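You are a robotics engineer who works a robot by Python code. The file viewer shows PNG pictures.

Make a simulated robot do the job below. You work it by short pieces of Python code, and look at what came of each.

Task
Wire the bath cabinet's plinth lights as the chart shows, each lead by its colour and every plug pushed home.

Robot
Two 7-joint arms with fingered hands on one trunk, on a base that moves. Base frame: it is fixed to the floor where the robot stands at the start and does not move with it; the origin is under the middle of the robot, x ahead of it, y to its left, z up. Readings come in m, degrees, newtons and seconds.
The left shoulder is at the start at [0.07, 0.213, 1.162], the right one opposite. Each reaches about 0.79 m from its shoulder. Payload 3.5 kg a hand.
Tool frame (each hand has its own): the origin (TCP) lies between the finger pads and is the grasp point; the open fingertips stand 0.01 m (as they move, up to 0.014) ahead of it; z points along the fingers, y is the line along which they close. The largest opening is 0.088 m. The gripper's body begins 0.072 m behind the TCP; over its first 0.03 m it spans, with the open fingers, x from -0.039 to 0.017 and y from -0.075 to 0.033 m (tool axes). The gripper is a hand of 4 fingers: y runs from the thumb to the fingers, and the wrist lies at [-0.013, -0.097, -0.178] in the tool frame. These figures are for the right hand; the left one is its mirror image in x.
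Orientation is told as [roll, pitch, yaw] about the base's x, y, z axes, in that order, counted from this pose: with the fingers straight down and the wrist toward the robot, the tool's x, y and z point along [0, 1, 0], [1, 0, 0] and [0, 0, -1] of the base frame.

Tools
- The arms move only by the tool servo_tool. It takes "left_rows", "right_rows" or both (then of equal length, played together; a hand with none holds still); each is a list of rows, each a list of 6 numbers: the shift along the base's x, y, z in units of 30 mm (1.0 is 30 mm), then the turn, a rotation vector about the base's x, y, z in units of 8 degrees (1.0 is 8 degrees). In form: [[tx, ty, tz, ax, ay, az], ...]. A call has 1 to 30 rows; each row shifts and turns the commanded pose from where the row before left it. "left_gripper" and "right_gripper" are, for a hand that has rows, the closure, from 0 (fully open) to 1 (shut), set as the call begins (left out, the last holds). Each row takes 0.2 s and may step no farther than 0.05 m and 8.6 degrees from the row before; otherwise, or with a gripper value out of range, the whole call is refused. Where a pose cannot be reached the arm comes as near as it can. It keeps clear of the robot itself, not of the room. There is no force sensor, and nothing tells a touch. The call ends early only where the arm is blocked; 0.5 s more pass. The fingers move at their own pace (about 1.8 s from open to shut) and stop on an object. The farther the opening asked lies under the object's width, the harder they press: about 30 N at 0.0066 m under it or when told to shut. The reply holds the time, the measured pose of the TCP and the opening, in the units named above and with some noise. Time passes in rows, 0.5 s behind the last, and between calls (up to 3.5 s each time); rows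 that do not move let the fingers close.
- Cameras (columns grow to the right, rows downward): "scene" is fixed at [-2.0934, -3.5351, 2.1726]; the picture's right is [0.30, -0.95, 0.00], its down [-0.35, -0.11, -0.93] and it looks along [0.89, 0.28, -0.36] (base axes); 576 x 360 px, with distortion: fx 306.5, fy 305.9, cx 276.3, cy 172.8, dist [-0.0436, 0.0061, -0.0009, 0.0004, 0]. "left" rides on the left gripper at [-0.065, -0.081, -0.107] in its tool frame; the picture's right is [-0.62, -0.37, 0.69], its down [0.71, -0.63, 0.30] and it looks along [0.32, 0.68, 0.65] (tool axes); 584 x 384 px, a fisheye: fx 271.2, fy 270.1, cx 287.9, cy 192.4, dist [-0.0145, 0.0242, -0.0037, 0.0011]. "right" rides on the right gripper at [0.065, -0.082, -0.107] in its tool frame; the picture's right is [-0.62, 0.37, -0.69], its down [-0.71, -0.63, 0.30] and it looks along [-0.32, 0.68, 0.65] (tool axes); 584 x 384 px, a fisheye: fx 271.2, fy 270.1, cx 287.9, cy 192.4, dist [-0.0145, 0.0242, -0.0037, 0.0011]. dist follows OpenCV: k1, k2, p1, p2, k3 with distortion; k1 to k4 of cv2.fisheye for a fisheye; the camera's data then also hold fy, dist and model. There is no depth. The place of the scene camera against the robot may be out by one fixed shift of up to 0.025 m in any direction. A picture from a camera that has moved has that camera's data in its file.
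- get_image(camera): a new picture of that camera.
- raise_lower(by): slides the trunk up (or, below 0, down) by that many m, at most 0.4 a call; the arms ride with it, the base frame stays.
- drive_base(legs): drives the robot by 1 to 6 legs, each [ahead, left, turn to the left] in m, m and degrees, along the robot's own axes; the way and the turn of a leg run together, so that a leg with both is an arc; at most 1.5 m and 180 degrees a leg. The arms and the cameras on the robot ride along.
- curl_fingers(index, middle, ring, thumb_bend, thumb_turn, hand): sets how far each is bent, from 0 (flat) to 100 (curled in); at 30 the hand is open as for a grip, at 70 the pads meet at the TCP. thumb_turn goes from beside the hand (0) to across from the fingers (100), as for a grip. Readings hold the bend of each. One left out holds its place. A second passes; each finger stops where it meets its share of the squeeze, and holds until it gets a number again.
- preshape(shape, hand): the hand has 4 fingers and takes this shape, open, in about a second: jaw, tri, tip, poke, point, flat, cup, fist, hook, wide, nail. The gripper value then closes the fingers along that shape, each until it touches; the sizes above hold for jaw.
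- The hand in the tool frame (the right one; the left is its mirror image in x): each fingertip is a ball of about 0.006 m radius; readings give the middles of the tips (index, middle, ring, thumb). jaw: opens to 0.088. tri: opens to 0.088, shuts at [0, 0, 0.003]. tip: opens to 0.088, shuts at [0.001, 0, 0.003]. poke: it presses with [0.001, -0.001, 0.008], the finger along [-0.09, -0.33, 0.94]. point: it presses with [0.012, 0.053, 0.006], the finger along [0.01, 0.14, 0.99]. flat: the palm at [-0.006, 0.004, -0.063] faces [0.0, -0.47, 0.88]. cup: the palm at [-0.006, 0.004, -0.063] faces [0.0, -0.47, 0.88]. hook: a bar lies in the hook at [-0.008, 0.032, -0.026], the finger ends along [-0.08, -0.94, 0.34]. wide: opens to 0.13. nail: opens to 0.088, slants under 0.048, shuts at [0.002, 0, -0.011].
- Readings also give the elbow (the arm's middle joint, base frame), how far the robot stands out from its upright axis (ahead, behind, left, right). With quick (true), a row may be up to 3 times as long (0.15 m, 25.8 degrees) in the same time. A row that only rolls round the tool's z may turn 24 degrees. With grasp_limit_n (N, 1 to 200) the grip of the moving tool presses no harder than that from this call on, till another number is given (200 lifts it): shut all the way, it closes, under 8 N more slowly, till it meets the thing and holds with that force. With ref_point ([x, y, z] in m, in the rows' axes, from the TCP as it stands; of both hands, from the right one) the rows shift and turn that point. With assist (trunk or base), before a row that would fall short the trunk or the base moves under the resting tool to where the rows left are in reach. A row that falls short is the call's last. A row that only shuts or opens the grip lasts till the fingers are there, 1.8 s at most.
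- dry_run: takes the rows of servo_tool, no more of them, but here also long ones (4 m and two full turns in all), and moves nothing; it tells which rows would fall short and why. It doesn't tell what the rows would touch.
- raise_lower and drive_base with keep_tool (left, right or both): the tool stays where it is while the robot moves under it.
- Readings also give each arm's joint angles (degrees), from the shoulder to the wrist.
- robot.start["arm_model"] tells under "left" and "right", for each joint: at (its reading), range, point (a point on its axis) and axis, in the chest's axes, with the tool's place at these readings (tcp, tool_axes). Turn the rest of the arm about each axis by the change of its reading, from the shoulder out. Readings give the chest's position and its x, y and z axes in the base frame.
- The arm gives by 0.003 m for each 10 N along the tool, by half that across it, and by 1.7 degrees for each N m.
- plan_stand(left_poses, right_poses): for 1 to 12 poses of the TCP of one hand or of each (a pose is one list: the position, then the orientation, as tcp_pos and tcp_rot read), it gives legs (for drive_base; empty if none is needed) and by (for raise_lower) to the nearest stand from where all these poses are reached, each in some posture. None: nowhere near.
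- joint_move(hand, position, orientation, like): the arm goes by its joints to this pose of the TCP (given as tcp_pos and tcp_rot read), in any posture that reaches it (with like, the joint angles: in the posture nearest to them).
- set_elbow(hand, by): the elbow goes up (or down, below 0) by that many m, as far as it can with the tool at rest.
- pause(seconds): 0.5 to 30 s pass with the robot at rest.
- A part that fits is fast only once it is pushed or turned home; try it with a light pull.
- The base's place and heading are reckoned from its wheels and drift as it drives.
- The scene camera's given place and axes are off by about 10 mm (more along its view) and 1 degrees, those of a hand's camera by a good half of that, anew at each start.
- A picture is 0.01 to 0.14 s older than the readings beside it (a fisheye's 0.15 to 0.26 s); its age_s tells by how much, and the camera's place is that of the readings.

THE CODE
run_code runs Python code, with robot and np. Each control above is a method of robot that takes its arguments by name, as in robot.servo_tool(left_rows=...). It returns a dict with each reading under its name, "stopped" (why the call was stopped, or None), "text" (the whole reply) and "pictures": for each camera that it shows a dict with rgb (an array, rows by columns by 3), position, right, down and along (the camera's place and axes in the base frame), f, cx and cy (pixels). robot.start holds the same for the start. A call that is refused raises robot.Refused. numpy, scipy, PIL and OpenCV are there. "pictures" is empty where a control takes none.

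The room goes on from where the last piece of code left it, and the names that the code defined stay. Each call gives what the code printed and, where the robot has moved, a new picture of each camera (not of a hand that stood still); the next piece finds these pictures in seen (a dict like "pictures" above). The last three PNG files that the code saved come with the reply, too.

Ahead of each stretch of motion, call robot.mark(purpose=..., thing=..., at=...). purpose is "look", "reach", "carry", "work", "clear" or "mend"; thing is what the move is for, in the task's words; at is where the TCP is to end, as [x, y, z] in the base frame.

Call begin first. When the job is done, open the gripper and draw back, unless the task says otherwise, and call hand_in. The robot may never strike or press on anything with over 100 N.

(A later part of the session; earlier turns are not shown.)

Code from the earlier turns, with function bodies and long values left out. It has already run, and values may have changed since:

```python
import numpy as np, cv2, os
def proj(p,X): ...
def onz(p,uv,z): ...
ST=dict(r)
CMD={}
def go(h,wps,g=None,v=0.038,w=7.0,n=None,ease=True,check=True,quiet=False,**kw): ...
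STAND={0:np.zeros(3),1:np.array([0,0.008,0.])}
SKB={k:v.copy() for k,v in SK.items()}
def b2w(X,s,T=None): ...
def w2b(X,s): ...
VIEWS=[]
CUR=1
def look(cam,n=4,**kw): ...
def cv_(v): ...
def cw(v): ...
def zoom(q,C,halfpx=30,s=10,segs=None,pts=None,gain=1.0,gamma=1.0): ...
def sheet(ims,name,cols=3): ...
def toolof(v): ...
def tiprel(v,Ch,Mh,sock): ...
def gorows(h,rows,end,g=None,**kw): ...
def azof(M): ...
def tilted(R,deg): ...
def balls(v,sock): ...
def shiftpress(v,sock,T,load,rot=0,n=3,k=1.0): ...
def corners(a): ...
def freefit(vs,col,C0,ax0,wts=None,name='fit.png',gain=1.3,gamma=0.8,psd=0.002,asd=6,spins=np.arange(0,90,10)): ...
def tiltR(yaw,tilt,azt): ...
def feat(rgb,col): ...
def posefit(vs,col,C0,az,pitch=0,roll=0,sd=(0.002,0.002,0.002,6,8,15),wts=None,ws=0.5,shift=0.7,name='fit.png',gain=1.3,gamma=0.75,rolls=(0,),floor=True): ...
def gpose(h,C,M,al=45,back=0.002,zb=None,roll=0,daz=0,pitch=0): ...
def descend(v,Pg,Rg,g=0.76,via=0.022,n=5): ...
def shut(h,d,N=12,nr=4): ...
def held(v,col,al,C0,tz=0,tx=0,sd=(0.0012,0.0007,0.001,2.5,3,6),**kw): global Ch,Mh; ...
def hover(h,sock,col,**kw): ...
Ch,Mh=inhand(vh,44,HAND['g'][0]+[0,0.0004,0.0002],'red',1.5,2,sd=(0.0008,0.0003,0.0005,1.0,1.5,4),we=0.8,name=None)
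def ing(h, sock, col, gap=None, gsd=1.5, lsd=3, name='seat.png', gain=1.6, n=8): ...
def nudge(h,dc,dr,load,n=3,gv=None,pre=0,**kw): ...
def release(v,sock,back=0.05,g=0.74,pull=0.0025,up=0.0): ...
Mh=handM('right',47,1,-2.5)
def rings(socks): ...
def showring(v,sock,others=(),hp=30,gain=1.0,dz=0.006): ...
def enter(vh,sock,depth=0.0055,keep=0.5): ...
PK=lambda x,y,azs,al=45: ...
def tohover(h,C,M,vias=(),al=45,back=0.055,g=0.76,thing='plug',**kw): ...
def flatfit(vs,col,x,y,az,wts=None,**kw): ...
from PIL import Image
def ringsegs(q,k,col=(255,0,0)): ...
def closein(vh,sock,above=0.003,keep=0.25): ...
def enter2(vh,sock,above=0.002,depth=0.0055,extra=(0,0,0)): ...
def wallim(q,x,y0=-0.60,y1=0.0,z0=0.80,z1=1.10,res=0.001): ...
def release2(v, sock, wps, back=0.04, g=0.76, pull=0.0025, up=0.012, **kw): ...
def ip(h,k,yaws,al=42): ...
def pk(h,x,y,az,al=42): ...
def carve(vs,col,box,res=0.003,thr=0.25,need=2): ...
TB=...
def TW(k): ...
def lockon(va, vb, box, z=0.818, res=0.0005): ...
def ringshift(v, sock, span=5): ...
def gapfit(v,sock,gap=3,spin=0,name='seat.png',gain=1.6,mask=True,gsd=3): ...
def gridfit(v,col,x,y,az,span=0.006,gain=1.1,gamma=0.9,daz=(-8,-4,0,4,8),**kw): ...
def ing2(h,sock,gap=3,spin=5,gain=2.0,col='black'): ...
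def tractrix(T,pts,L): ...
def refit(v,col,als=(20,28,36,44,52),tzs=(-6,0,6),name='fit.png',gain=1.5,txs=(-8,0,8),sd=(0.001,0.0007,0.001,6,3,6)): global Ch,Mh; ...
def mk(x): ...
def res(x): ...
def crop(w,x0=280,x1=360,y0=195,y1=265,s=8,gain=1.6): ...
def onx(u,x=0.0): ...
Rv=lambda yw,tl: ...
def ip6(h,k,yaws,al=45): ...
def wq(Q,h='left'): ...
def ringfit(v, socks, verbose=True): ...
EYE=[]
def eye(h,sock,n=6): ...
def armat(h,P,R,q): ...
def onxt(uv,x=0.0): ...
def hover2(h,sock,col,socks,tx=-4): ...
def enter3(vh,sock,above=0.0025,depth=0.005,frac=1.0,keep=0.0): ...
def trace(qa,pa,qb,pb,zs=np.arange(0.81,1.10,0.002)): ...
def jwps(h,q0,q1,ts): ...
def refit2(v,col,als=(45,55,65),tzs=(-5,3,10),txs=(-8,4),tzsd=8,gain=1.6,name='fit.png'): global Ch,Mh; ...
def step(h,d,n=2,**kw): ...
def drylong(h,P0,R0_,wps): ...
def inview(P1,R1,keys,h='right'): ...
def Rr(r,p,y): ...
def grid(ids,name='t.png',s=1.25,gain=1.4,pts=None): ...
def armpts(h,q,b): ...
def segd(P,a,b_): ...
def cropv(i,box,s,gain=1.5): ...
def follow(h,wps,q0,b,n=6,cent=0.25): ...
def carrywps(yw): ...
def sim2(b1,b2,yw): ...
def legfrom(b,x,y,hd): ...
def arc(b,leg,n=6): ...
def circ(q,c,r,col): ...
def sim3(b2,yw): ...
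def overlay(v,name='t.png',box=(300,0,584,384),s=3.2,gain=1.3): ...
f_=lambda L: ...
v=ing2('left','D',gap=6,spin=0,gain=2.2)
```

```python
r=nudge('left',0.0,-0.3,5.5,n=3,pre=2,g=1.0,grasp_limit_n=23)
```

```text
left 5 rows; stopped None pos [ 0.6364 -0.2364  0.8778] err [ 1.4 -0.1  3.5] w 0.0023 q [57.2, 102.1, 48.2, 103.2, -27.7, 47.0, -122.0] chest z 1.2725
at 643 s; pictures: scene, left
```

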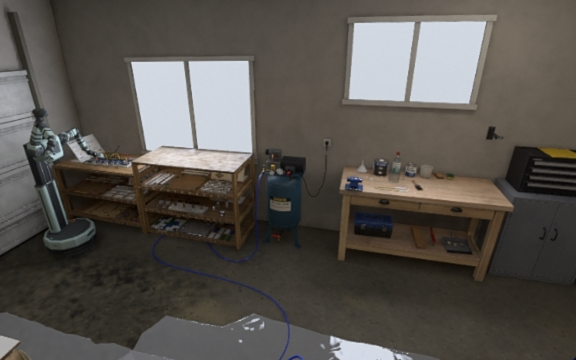

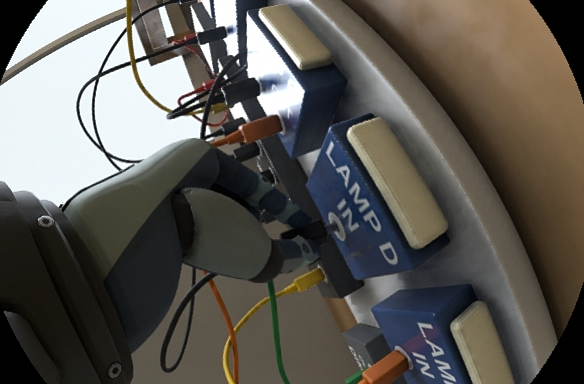

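```python
EYE[:]=['E','COUT','R']
v=ing2('left','D',gap=5,spin=-3,gain=2.2)
```

```text
left 0 []
ringfit [-0.6  0.  -0.4] [ 0.16 -0.05  0.  ] camera at [ 0.4916 -0.2397  0.9103]
uhz: index [ 9.9  1.4 15.2] thumb [-6.8  0.3 22.2] mid [ 1.6  0.9 18.7] | tool [-1.1  9.2  4.3] [ 4.  -8.   1.3] | hand-cmd xyz [ 0.9 -0.9  3.3]
tip - socket (mm) [-1.  -2.5 -7.5] axis [ 0.019 -0.019 -1.   ]
hand offset across/along mm 2.5 -1.1
ring shift [-0.2  0.1] score 0.55 | GAP 8.2 lean across 4.9 along -1.0 spin 0
at 643 s; pictures: seat.png
```

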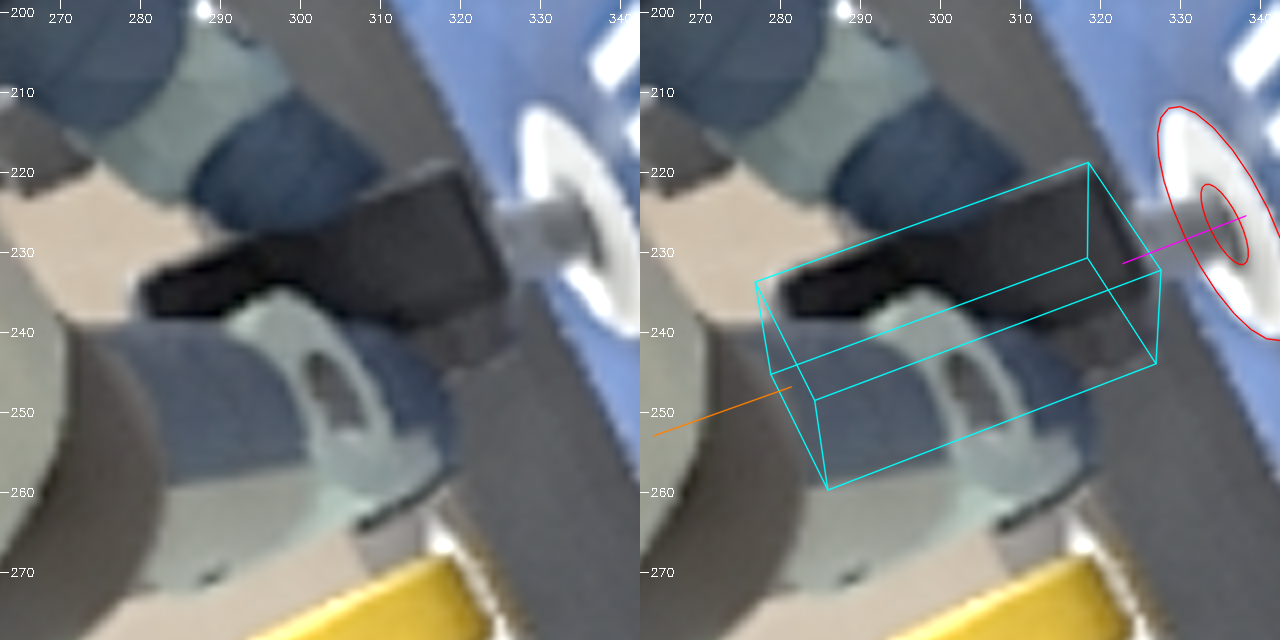

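```python
S=b2w(SKB['D'],CUR); ims=[]
for w in VIEWS[-3:]:
    q=cw(w); ims.append(zoom(q,S,13,18,gain=1.25,gamma=0.9))
for w in VIEWS[-3:]:
    q=cw(w); t=np.linspace(0,2*np.pi,25); sg=rings(['D']); p_=[S+0.0023*np.array([np.cos(a),np.sin(a),0]) for a in t]; sg+=[(p_[i],p_[i+1],(0,255,0)) for i in range(24)]
    ims.append(zoom(q,S,13,18,gain=1.25,gamma=0.9,segs=sg))
sheet(ims,'t.png',3)
q=cw(v); print(proj(q,S),proj(q,S+[0.002,0,0])-proj(q,S),proj(q,S+[0,0.002,0])-proj(q,S),proj(q,S+[0,0,0.002])-proj(q,S))
```

```text
[335.7542 226.4761] [-1.0871  0.3996] [1.4902 3.1227] [-2.9576  1.4715]
at 643 s; pictures: t.png
```

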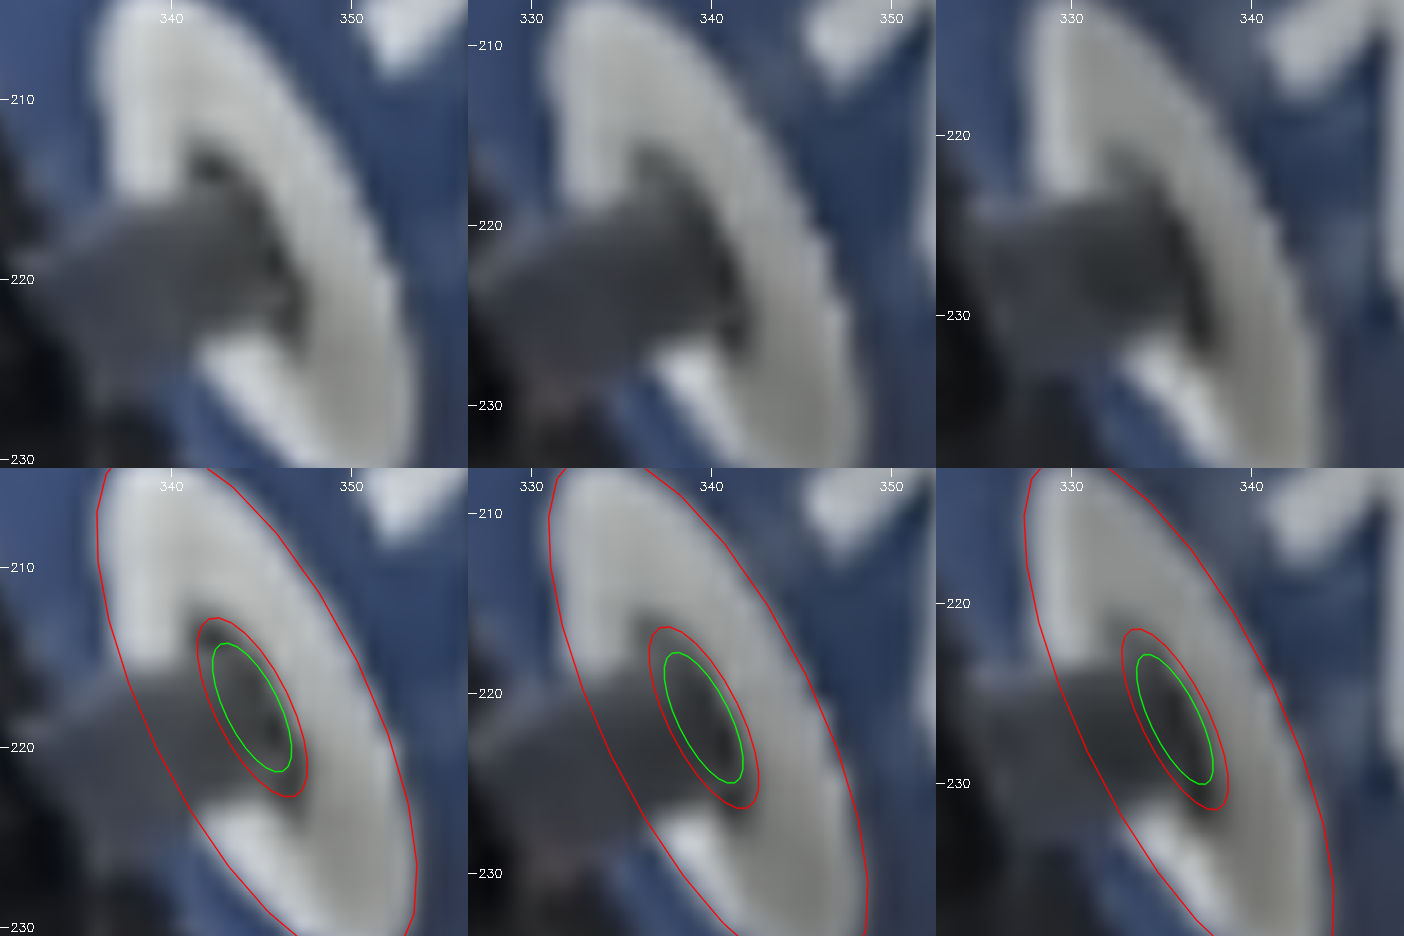

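```python
robot.mark(purpose='mend',thing='black plug on the rim of LAMP D IN',at=list(map(float,CMD['left'][0]+[0,0.0008,0.007])))
r=step('left',(0.0,0.9,7.0),n=3)
```

```text
left 3 rows; stopped None pos [ 0.6361 -0.2364  0.8823] err [ 1.1 -1.   1. ] w 0.0015 q [57.3, 103.4, 48.9, 104.5, -27.4, 46.7, -123.1] chest z 1.2724
at 644 s; pictures: scene, left
```

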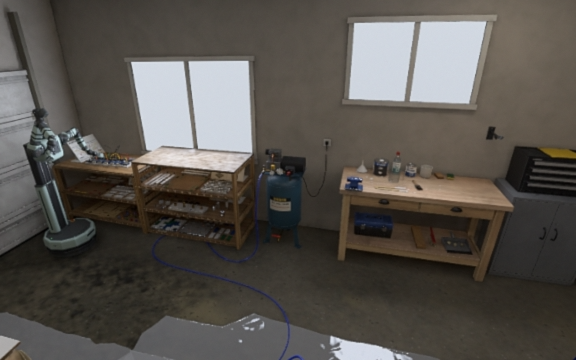

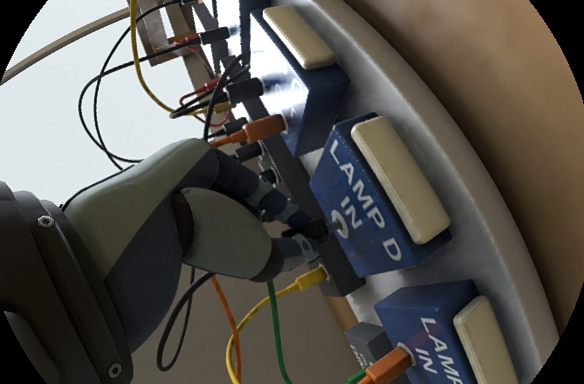

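```python
EYE[:]=['D','E','COUT','R']
v=ing2('left','D',gap=8,spin=0,gain=2.2)
def tipview(ws,sock='D'):
    S=b2w(SKB[sock],CUR); ims=[]
    for w in ws: ims.append(zoom(cw(w),S,13,20,gain=1.25,gamma=0.9))
    sheet(ims,'t.png',len(ims))
tipview(VIEWS[-2:])
```

```text
left 0 []
ringfit [-0.  -0.3 -0.7] [ 0.05 -0.08 -0.04] camera at [ 0.4908 -0.2386  0.9139]
uhz: index [ 9.8  1.3 18.5] thumb [-7.3  0.7 23.9] mid [ 1.2  1.  21.2] | tool [-0.4  9.9  4.5] [ 3.1 -7.5  2.2] | hand-cmd xyz [ 0.  -1.4 -0.7]
tip - socket (mm) [-2.  -2.  -4.5] axis [ 0.015 -0.019 -1.   ]
hand offset across/along mm 2.0 -2.1
ring shift [-0.1 -0.1] score 0.59 | GAP 8.7 lean across 4.7 along 2.8 spin -2
at 644 s; pictures: seat.png, t.png
```

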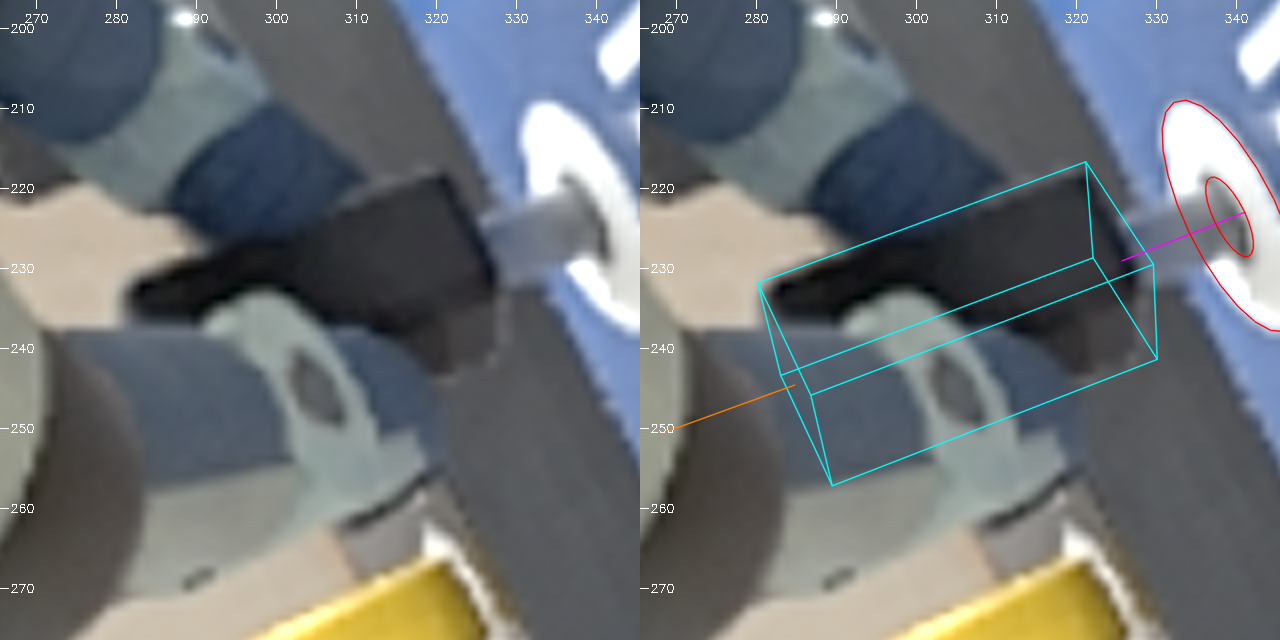

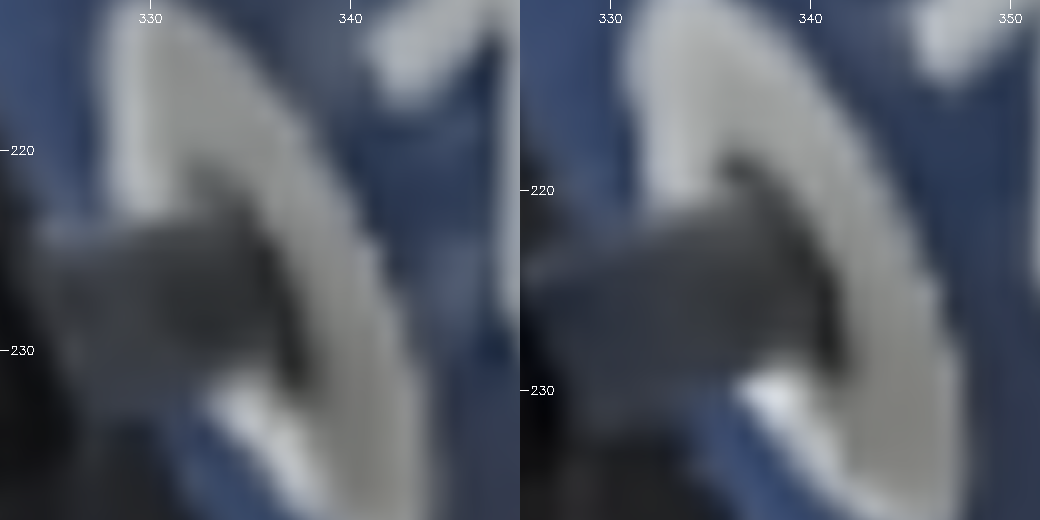

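```python
ims=[];lab=[]
for i,w in enumerate(VIEWS):
    if w['cam']!='left' or 'st' not in w or w['st']['left_width']>0.012 or w['stand']<10: continue
    Pt,Rt=toolof(w) if w['stand']==CUR else (None,None)
    q=cv_(w); P=np.array(w['st']['left_tcp_pos'])
    for k in('A','B','CIN'):
        S=b2w(SKB[k],w['stand'])
        if np.linalg.norm((P-S)[:2])<0.012 and P[2]<0.892:
            im=zoom(q,S,13,9,gain=1.25,gamma=0.9); im=np.array(im).copy(); cv2.putText(im,'%d %s %.0f'%(i,k,(P[2]-0.858)*1000),(30,225),cv2.FONT_HERSHEY_SIMPLEX,0.6,(0,255,0),2); ims.append(im)
print(len(ims)); sheet(ims[:30],'t.png',6)
```

```text
15
at 644 s; pictures: t.png
```

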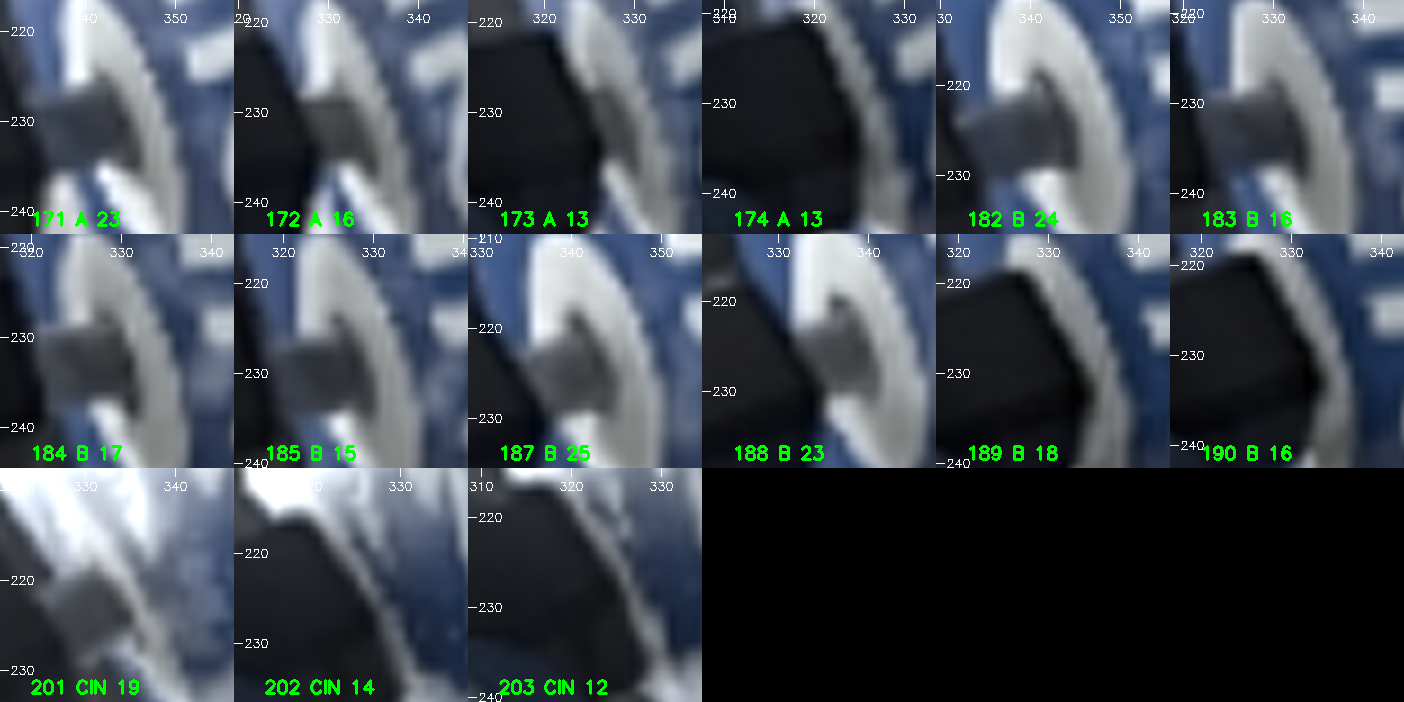

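```python
r=step('left',(-0.5,0.8,4.5),n=2)
```

```text
left 2 rows; stopped None pos [ 0.6346 -0.2335  0.8861] err [0.1 1.1 0.3] w 0.0005 q [57.4, 104.7, 49.7, 105.3, -26.5, 46.5, -123.7] chest z 1.2729
at 645 s; pictures: scene, left
```

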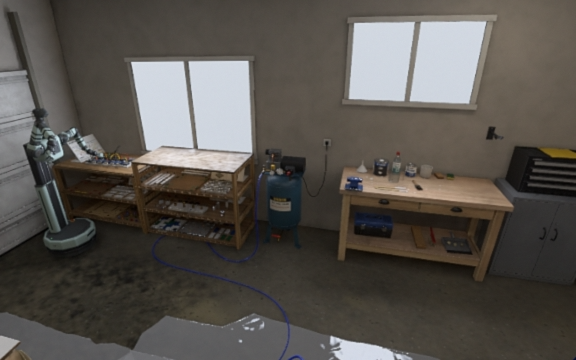

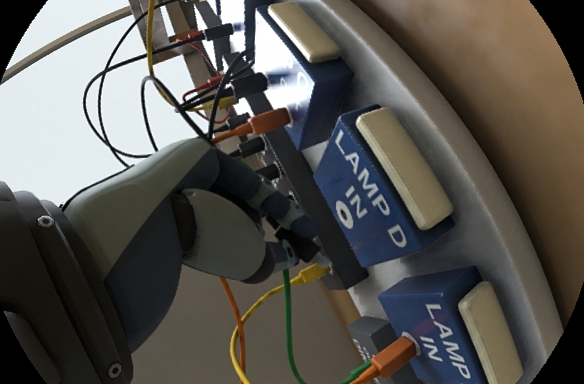

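```python
v=look('left',12,skip=list(SKB)); ringfit(v,['D','E','COUT','R']); balls(v,'D')
showring(v,'D',hp=30,dz=0.008,gain=1.8); vh=v
```

```text
left 0 []
ringfit [ 0.1 -1.   0.7] [ 0.03 -0.12 -0.01] camera at [ 0.4907 -0.2366  0.9195]
uhz: index [-1.6  2.9 23.9] thumb [-2.9 -5.  40.4] mid [-2.3 -1.  32.1] | tool [-2.8  0.9  2.7] [14.7 -1.7 -2.2] | hand-cmd xyz [0.3 0.5 0.1]
at 646 s; pictures: t.png
```

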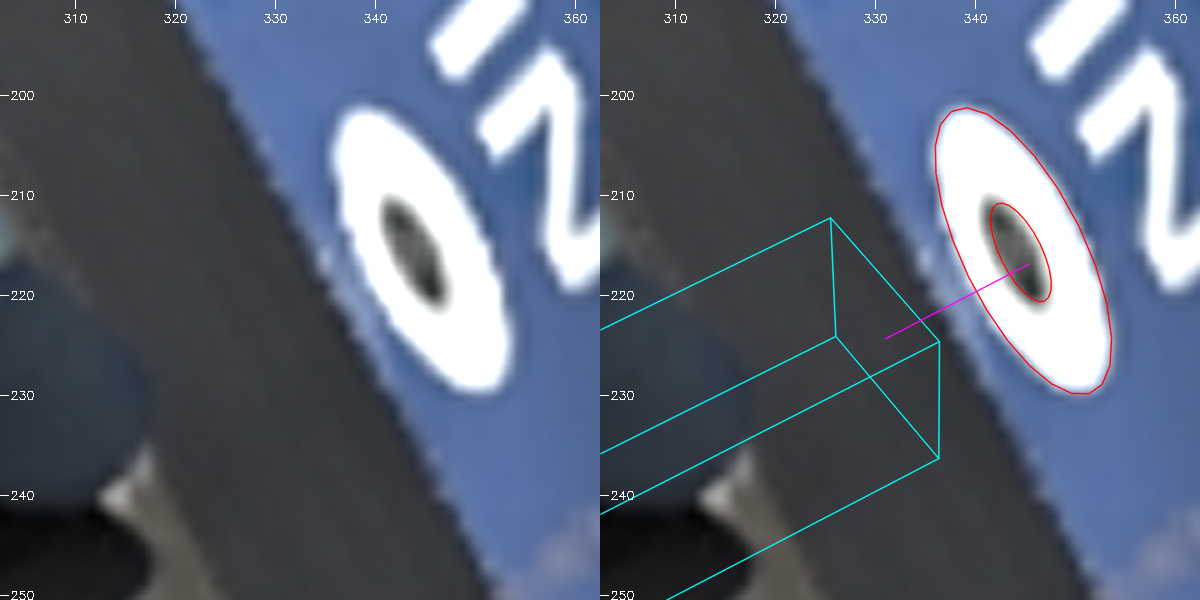

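```python
print(ST['left_fingertips'],ST['left_width'],{k:ST[k] for k in ST if 'left' in k and ('bend' in k or 'curl' in k or 'finger' in k)})
v=look('left',24,skip=list(SKB)); ringfit(v,['D','E','COUT','R'])
x0,y0,x1,y1=240,180,360,310
im=v['rgb'][y0:y1,x0:x1]; im=255*(np.clip(im*2.6,0,255)/255)**0.75
VIEWS[-1]['g']=1
a=cropv(len(VIEWS)-1,(x0,y0,x1,y1),8,gain=3.2)
Image.fromarray(a).save('t.png')
Image.fromarray(np.clip(cv2.resize(v['rgb'],None,fx=2.4,fy=2.4,interpolation=cv2.INTER_CUBIC)*1.6,0,255).astype(np.uint8)).save('fit.png')
```

```text
[[-0.0028, 0.0009, 0.0027], [0.007, -0.0007, -0.05], [0.021, -0.0031, -0.0558], [0.0147, -0.0017, -0.0022]] 0.0005 {'left_bend': [72.0, 100.0, 100.0, 71.0, 100.0], 'left_fingertips': [[-0.0028, 0.0009, 0.0027], [0.007, -0.0007, -0.05], [0.021, -0.0031, -0.0558], [0.0147, -0.0017, -0.0022]]}
left 0 []
ringfit [ 0.1 -1.   0.7] [ 0.03 -0.11 -0.01] camera at [ 0.4907 -0.2366  0.9195]
at 646 s; pictures: t.png, fit.png
```

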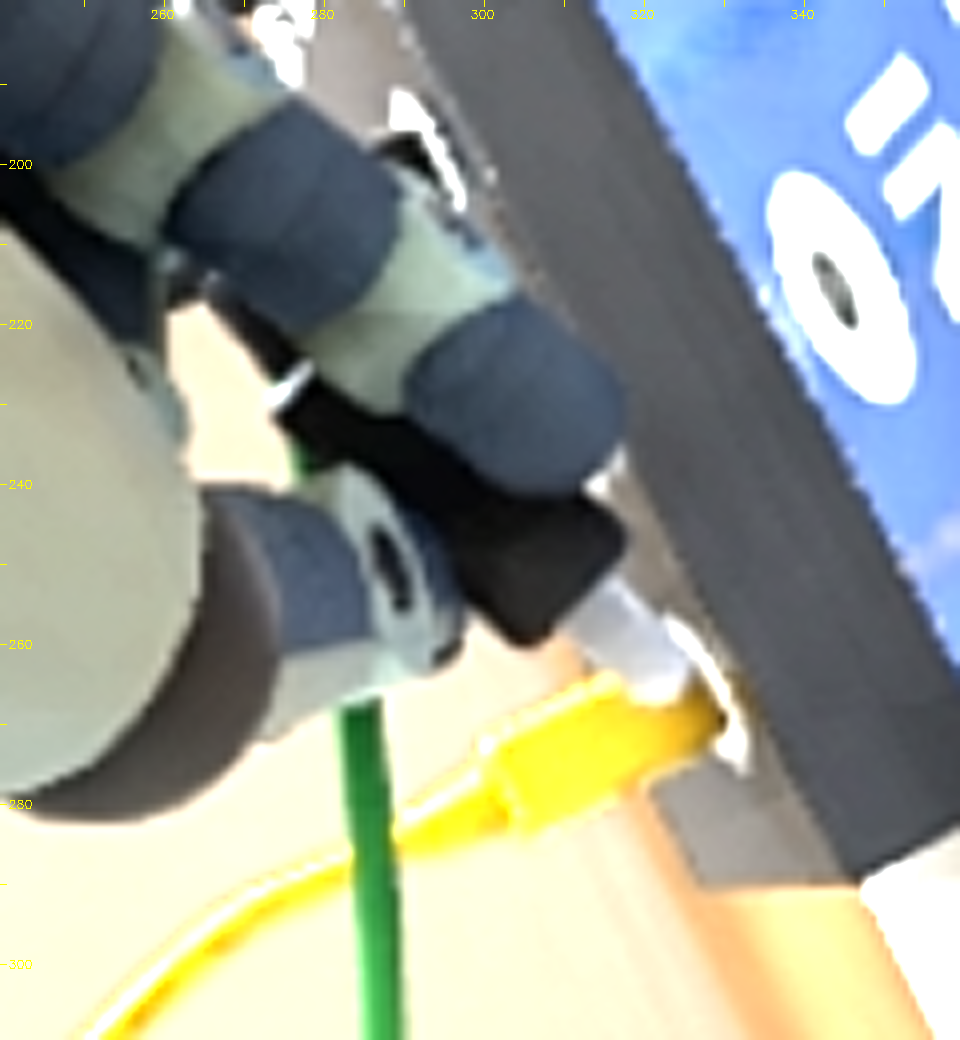

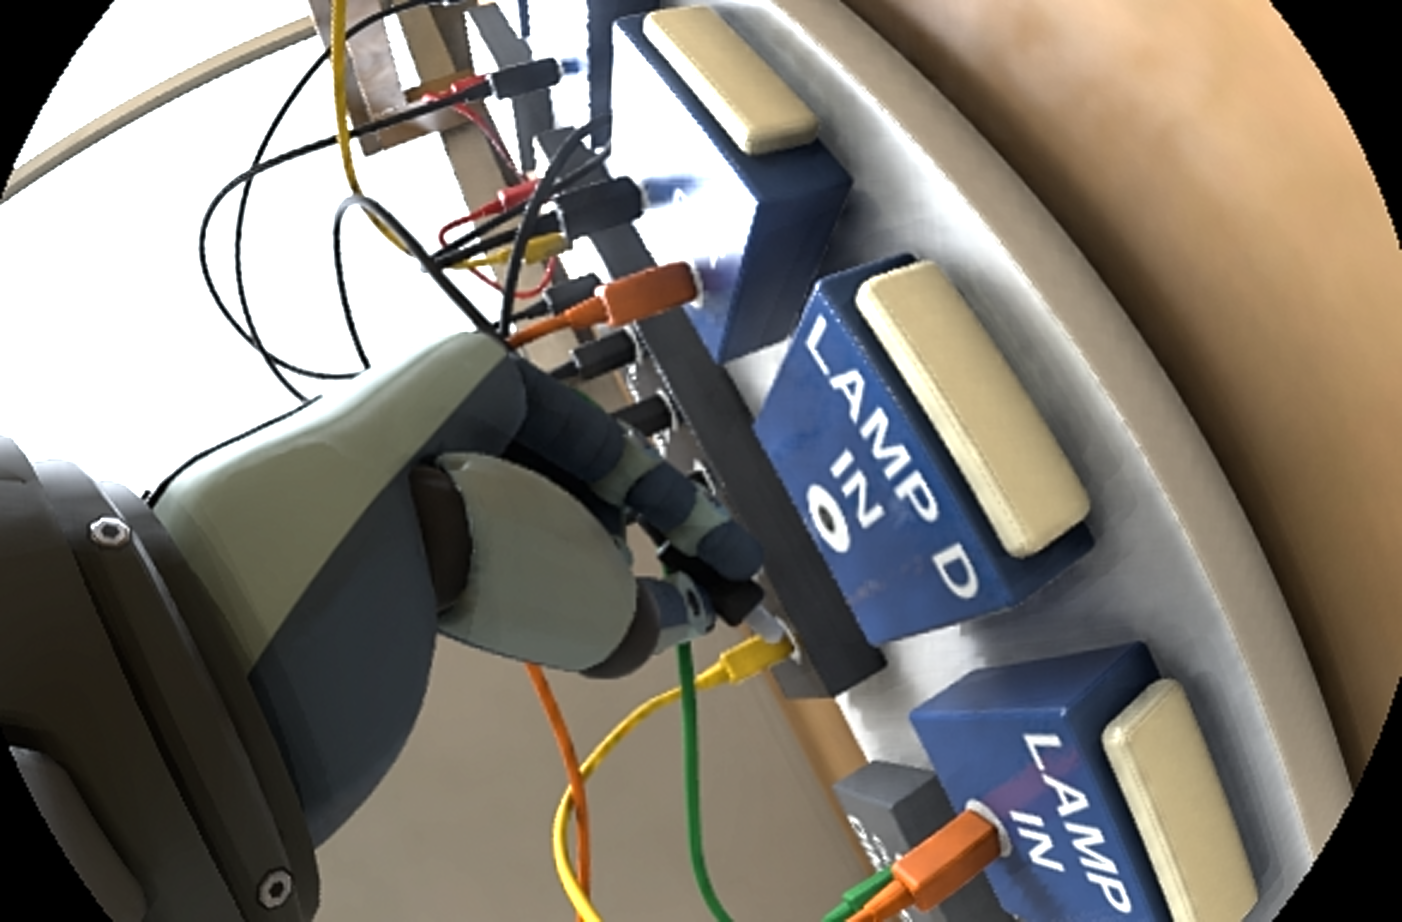

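```python
for i in list(range(179,191))+list(range(308,len(VIEWS))):
    w=VIEWS[i]
    if 'st' in w and w['cam']=='left':
        ft=np.array(w['st']['left_fingertips'])*1000; print(i,w['st']['left_width'],w['st'].get('left_bend'),np.round(ft[0],1),np.round(ft[3],1),'d %.1f'%np.linalg.norm(ft[0]-ft[3]))
```

```text
179 0.002 [62.0, 93.0, 95.0, 69.0, 100.0] [-0.4 10.9  5.1] [-1.3 -9.   2.4] d 20.1
180 0.007 [65.0, 100.0, 100.0, 67.0, 100.0] [0.4 9.9 3.1] [ -0.7 -10.1   2.5] d 20.0
181 0.0038 [64.0, 100.0, 100.0, 69.0, 100.0] [-0.4 10.1  3.2] [ 0.4 -9.7  2.5] d 19.8
182 0.0042 [64.0, 100.0, 100.0, 69.0, 100.0] [-0.4 10.1  3.2] [ 0.8 -8.9  2.7] d 19.0
183 0.003 [64.0, 100.0, 100.0, 69.0, 100.0] [ 1.  10.1  4.1] [ 7.8 -6.7  0.3] d 18.5
184 0.0029 [63.0, 100.0, 100.0, 69.0, 100.0] [-0.5 11.3  3.8] [ 7.8 -4.9  1.4] d 18.4
185 0.0029 [63.0, 100.0, 100.0, 69.0, 100.0] [-1.3 11.3  4.1] [ 8.1 -3.6 -0.3] d 18.2
186 0.0166 [62.0, 93.0, 95.0, 62.0, 100.0] [-0.3 14.   2.9] [ -0.5 -14.4   3.3] d 28.4
187 0.0034 [66.0, 100.0, 100.0, 67.0, 100.0] [-0.9  8.4  4.4] [ 1.  -9.2  2.3] d 17.8
188 0.0034 [66.0, 100.0, 100.0, 67.0, 100.0] [-1.2  8.6  3.9] [ 1.4 -9.3  1.6] d 18.2
189 0.0033 [65.0, 100.0, 100.0, 67.0, 100.0] [-1.2  8.6  3.9] [ 1.4 -9.3  1.6] d 18.2
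190 0.003 [65.0, 100.0, 100.0, 67.0, 100.0] [-1.2  8.6  3.9] [ 1.9 -7.4  1.9] d 16.4
308 0.0204 [60.0, 93.0, 95.0, 62.0, 100.0] [-0.4 16.2  3.3] [ -0.5 -16.4   3.3] d 32.6
309 0.0204 [60.0, 93.0, 95.0, 62.0, 100.0] [-0.4 16.2  3.3] [ -0.5 -16.4   3.3] d 32.6
310 0.0034 [65.0, 95.0, 97.0, 70.0, 100.0] [-0.7  9.5  4.2] [-2.7 -8.5  2.9] d 18.2
311 0.0022 [64.0, 100.0, 100.0, 70.0, 100.0] [-2.1  9.5  4. ] [-1.9 -8.7  2.8] d 18.2
312 0.0035 [64.0, 100.0, 100.0, 70.0, 100.0] [ 0.1 11.2  4.5] [-0.6 -9.5  2.9] d 20.8
313 0.0035 [64.0, 100.0, 100.0, 70.0, 100.0] [ 0.1 11.2  4.5] [-1.8 -9.3  3. ] d 20.6
314 0.0035 [64.0, 100.0, 100.0, 70.0, 100.0] [ 0.1 11.2  4.5] [-1.8 -9.3  3. ] d 20.6
315 0.0036 [64.0, 100.0, 100.0, 70.0, 100.0] [ 0.1 11.2  4.5] [-0.2 -8.5  3.5] d 19.7
316 0.0035 [64.0, 100.0, 100.0, 70.0, 100.0] [-7.9  9.1  4.7] [ 0.9 -7.1  1.6] d 18.7
317 0.0023 [65.0, 100.0, 100.0, 70.0, 100.0] [-1.1  9.2  4.3] [ 4.  -8.   1.3] d 18.2
318 0.0015 [64.0, 100.0, 100.0, 70.0, 100.0] [-0.4  9.9  4.5] [ 3.1 -7.5  2.2] d 17.9
319 0.0005 [72.0, 100.0, 100.0, 71.0, 100.0] [-2.8  0.9  2.7] [14.7 -1.7 -2.2] d 18.4
320 0.0005 [72.0, 100.0, 100.0, 71.0, 100.0] [-2.8  0.9  2.7] [14.7 -1.7 -2.2] d 18.4
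at 646 s; pictures: none, as the robot has not moved
```

```python
P0,R0_=CMD['left']; P1=np.array([0.565,-0.238,0.895])
robot.mark(purpose='mend',thing='black plug rolled over in the pinch',at=list(map(float,P1)))
r=go('left',[(P0+[-0.02,0,0.008],R0_),(P1,R0_)],v=0.022); print(ST['left_fingertips'],ST['left_bend'])
```

```text
left 5 rows; stopped None pos [ 0.5655 -0.2371  0.8942] err mm [ 0.5  0.9 -0.8] rot err [-0.2  0.   0.1] w 0.0002 q [52.7, 102.4, 42.4, 118.3, -51.4, 55.8, -140.2] chest z 1.2729
[[-0.0019, 0.0019, 0.0018], [0.007, -0.0007, -0.05], [0.021, -0.0031, -0.0558], [0.0133, -0.0006, -0.0021]] [72.0, 100.0, 100.0, 71.0, 100.0]
at 647 s; pictures: scene, left
```

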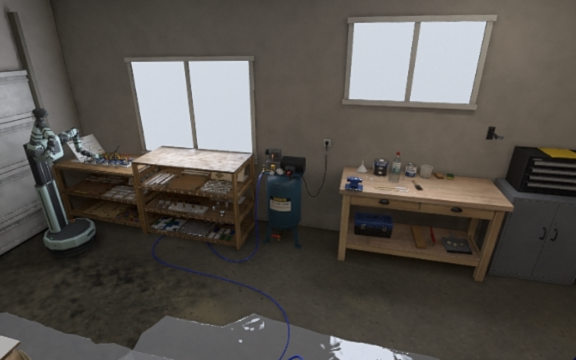

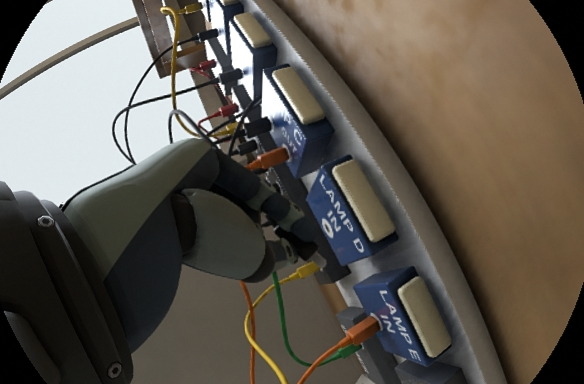

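```python
r=gorows('left',[[0.]*6]*2,CMD['left'],g=0.92,grasp_limit_n=12); print(ST['left_fingertips'],ST['left_bend'])
```

```text
left 2 rows; stopped None pos [ 0.5658 -0.2368  0.8941] err [ 0.8  1.2 -0.9] w 0.0068 q [52.7, 102.4, 42.4, 118.2, -51.4, 55.8, -140.2] chest z 1.2729
[[-0.0011, 0.0093, 0.0041], [0.0071, -0.0027, -0.0399], [0.0206, -0.0061, -0.0466], [0.0004, -0.0105, 0.0027]] [65.0, 93.0, 95.0, 66.0, 100.0]
at 649 s; pictures: scene, left
```

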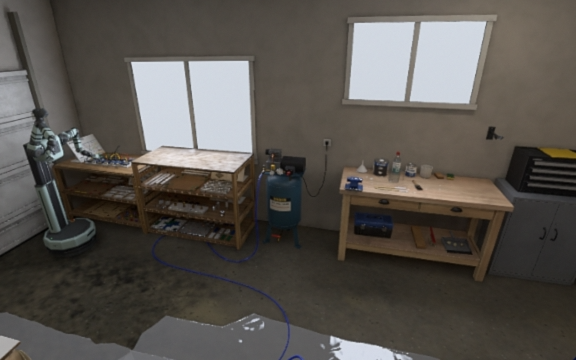

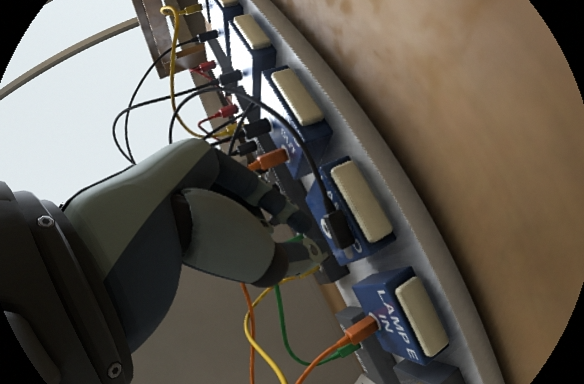

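```python
v=look('left',16,skip=list(SKB)); print(ST['left_fingertips'],ST['left_bend'],ST['left_width'])
Image.fromarray(cropv(len(VIEWS)-1,(240,180,360,300),8,gain=2.6)).save('t.png')
```

```text
left 0 []
[[-0.0011, 0.0093, 0.0041], [0.0071, -0.0027, -0.0399], [0.0206, -0.0061, -0.0466], [0.0004, -0.0105, 0.0027]] [65.0, 93.0, 95.0, 66.0, 100.0] 0.0068
at 649 s; pictures: t.png
```

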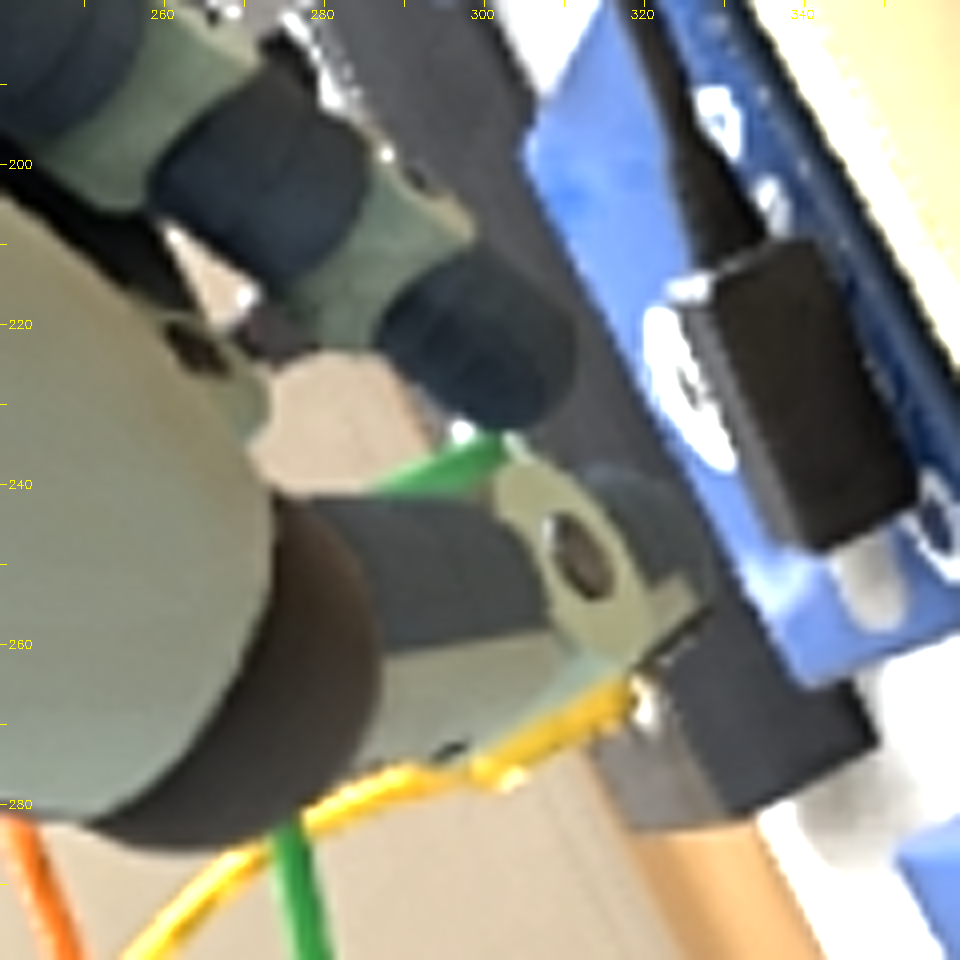

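```python
ringfit(v,['E','COUT','R']); q=cw(v); vDrop=v; print(q['position'])
for uv in[(333,213),(346,246),(349,258),(326,200),(318,180),(305,145),(280,115),(250,95),(225,87),(195,92),(175,110),(170,140)]:
    print(uv,[np.round(onz(q,uv,z),3).tolist() for z in(0.8635,0.875)])
S=b2w(SKB['D'],CUR); print(S)
for uv in[(320,166),(305,198),(340,266),(362,252)]: print('top corner',np.round(onz(q,uv,0.858)-S,3))
Image.fromarray(cropv(len(VIEWS)-1,(150,60,420,300),4,gain=2.4)).save('t.png')
```

```text
ringfit [ 0.7 -0.6 -0.2] [ 0.08 -0.05 -0.06] camera at [ 0.4214 -0.2397  0.9284]
[ 0.4214 -0.2397  0.9284]
(333, 213) [[0.594, -0.242, 0.864], [0.563, -0.242, 0.875]]
(346, 246) [[0.599, -0.218, 0.864], [0.568, -0.222, 0.875]]
(349, 258) [[0.604, -0.208, 0.864], [0.572, -0.214, 0.875]]
(326, 200) [[0.595, -0.253, 0.864], [0.564, -0.25, 0.875]]
(318, 180) [[0.592, -0.267, 0.864], [0.562, -0.262, 0.875]]
(305, 145) [[0.584, -0.291, 0.864], [0.555, -0.282, 0.875]]
(280, 115) [[0.6, -0.326, 0.864], [0.568, -0.311, 0.875]]
(250, 95) [[0.65, -0.383, 0.864], [0.61, -0.358, 0.875]]
(225, 87) [[0.751, -0.474, 0.864], [0.693, -0.432, 0.875]]
(195, 92) [[1.43, -0.986, 0.864], [1.251, -0.853, 0.875]]
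(175, 110) [[-1.031, 0.757, 0.864], [-0.774, 0.58, 0.875]]
(170, 140) [[-0.2, 0.105, 0.864], [-0.09, 0.044, 0.875]]
[ 0.6386 -0.2342  0.8581]
top corner [-0.048 -0.041 -0.   ]
top corner [ 0.018 -0.033 -0.   ]
top corner [ 0.011  0.036 -0.   ]
top corner [-0.048  0.025 -0.   ]
at 649 s; pictures: t.png
```

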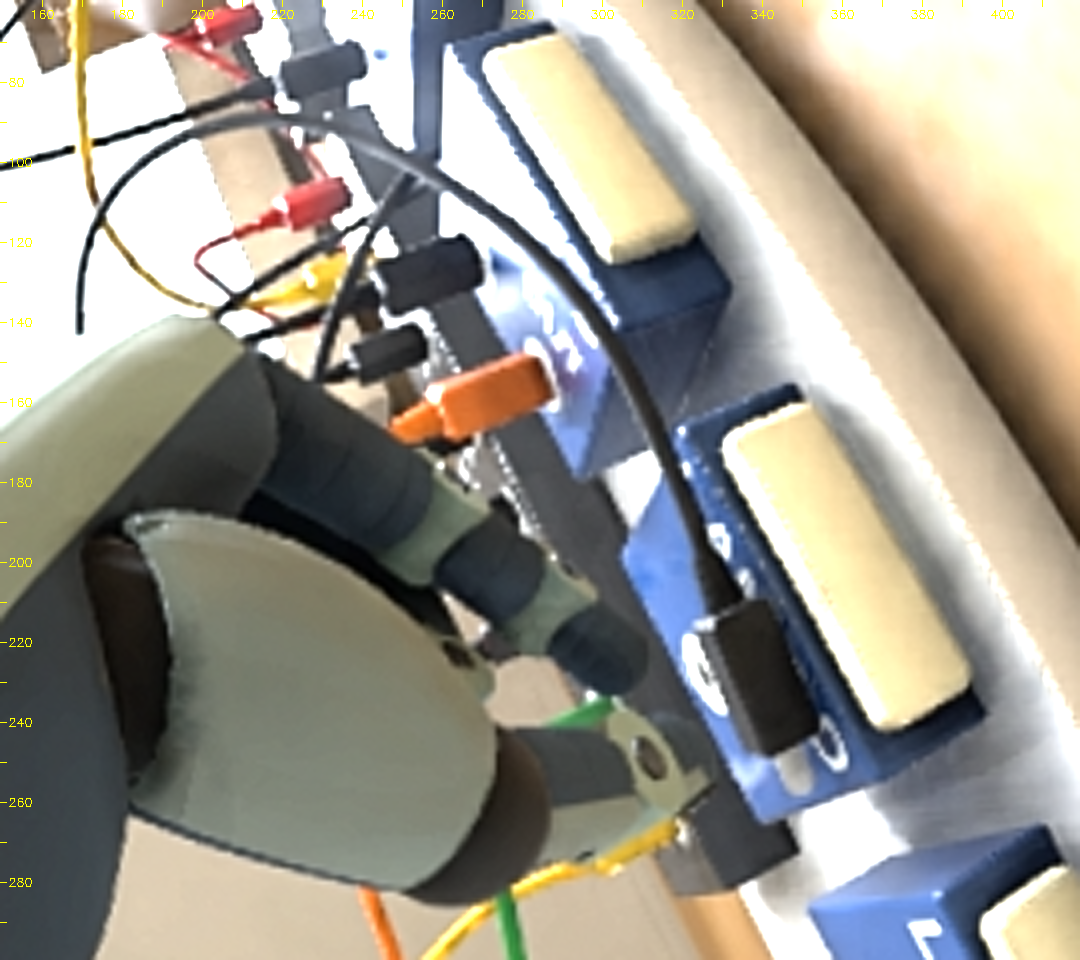

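```python
C,M=posefit([vDrop],'black',[0.5965,-0.230,0.8636],80,sd=(0.003,0.002,0.0005,8,3,5),wts=[1],gain=2.2,gamma=0.8,shift=1.2,ws=0.08)
TB['T3']=(w2b(C,CUR),azof(M)-np.degrees(STAND[CUR][2])); print(TB['T3'],SKB['D'])
```

```text
black centre [ 0.5957 -0.2307  0.8642] az 79.3 pitch 0.5 roll 0.7 shifts [] costs [(-96.4, 1)]
(array([ 0.6152, -0.2575,  0.8642]), np.float64(76.76958886938445)) [ 0.658  -0.2629  0.8581]
at 649 s; pictures: fit.png
```

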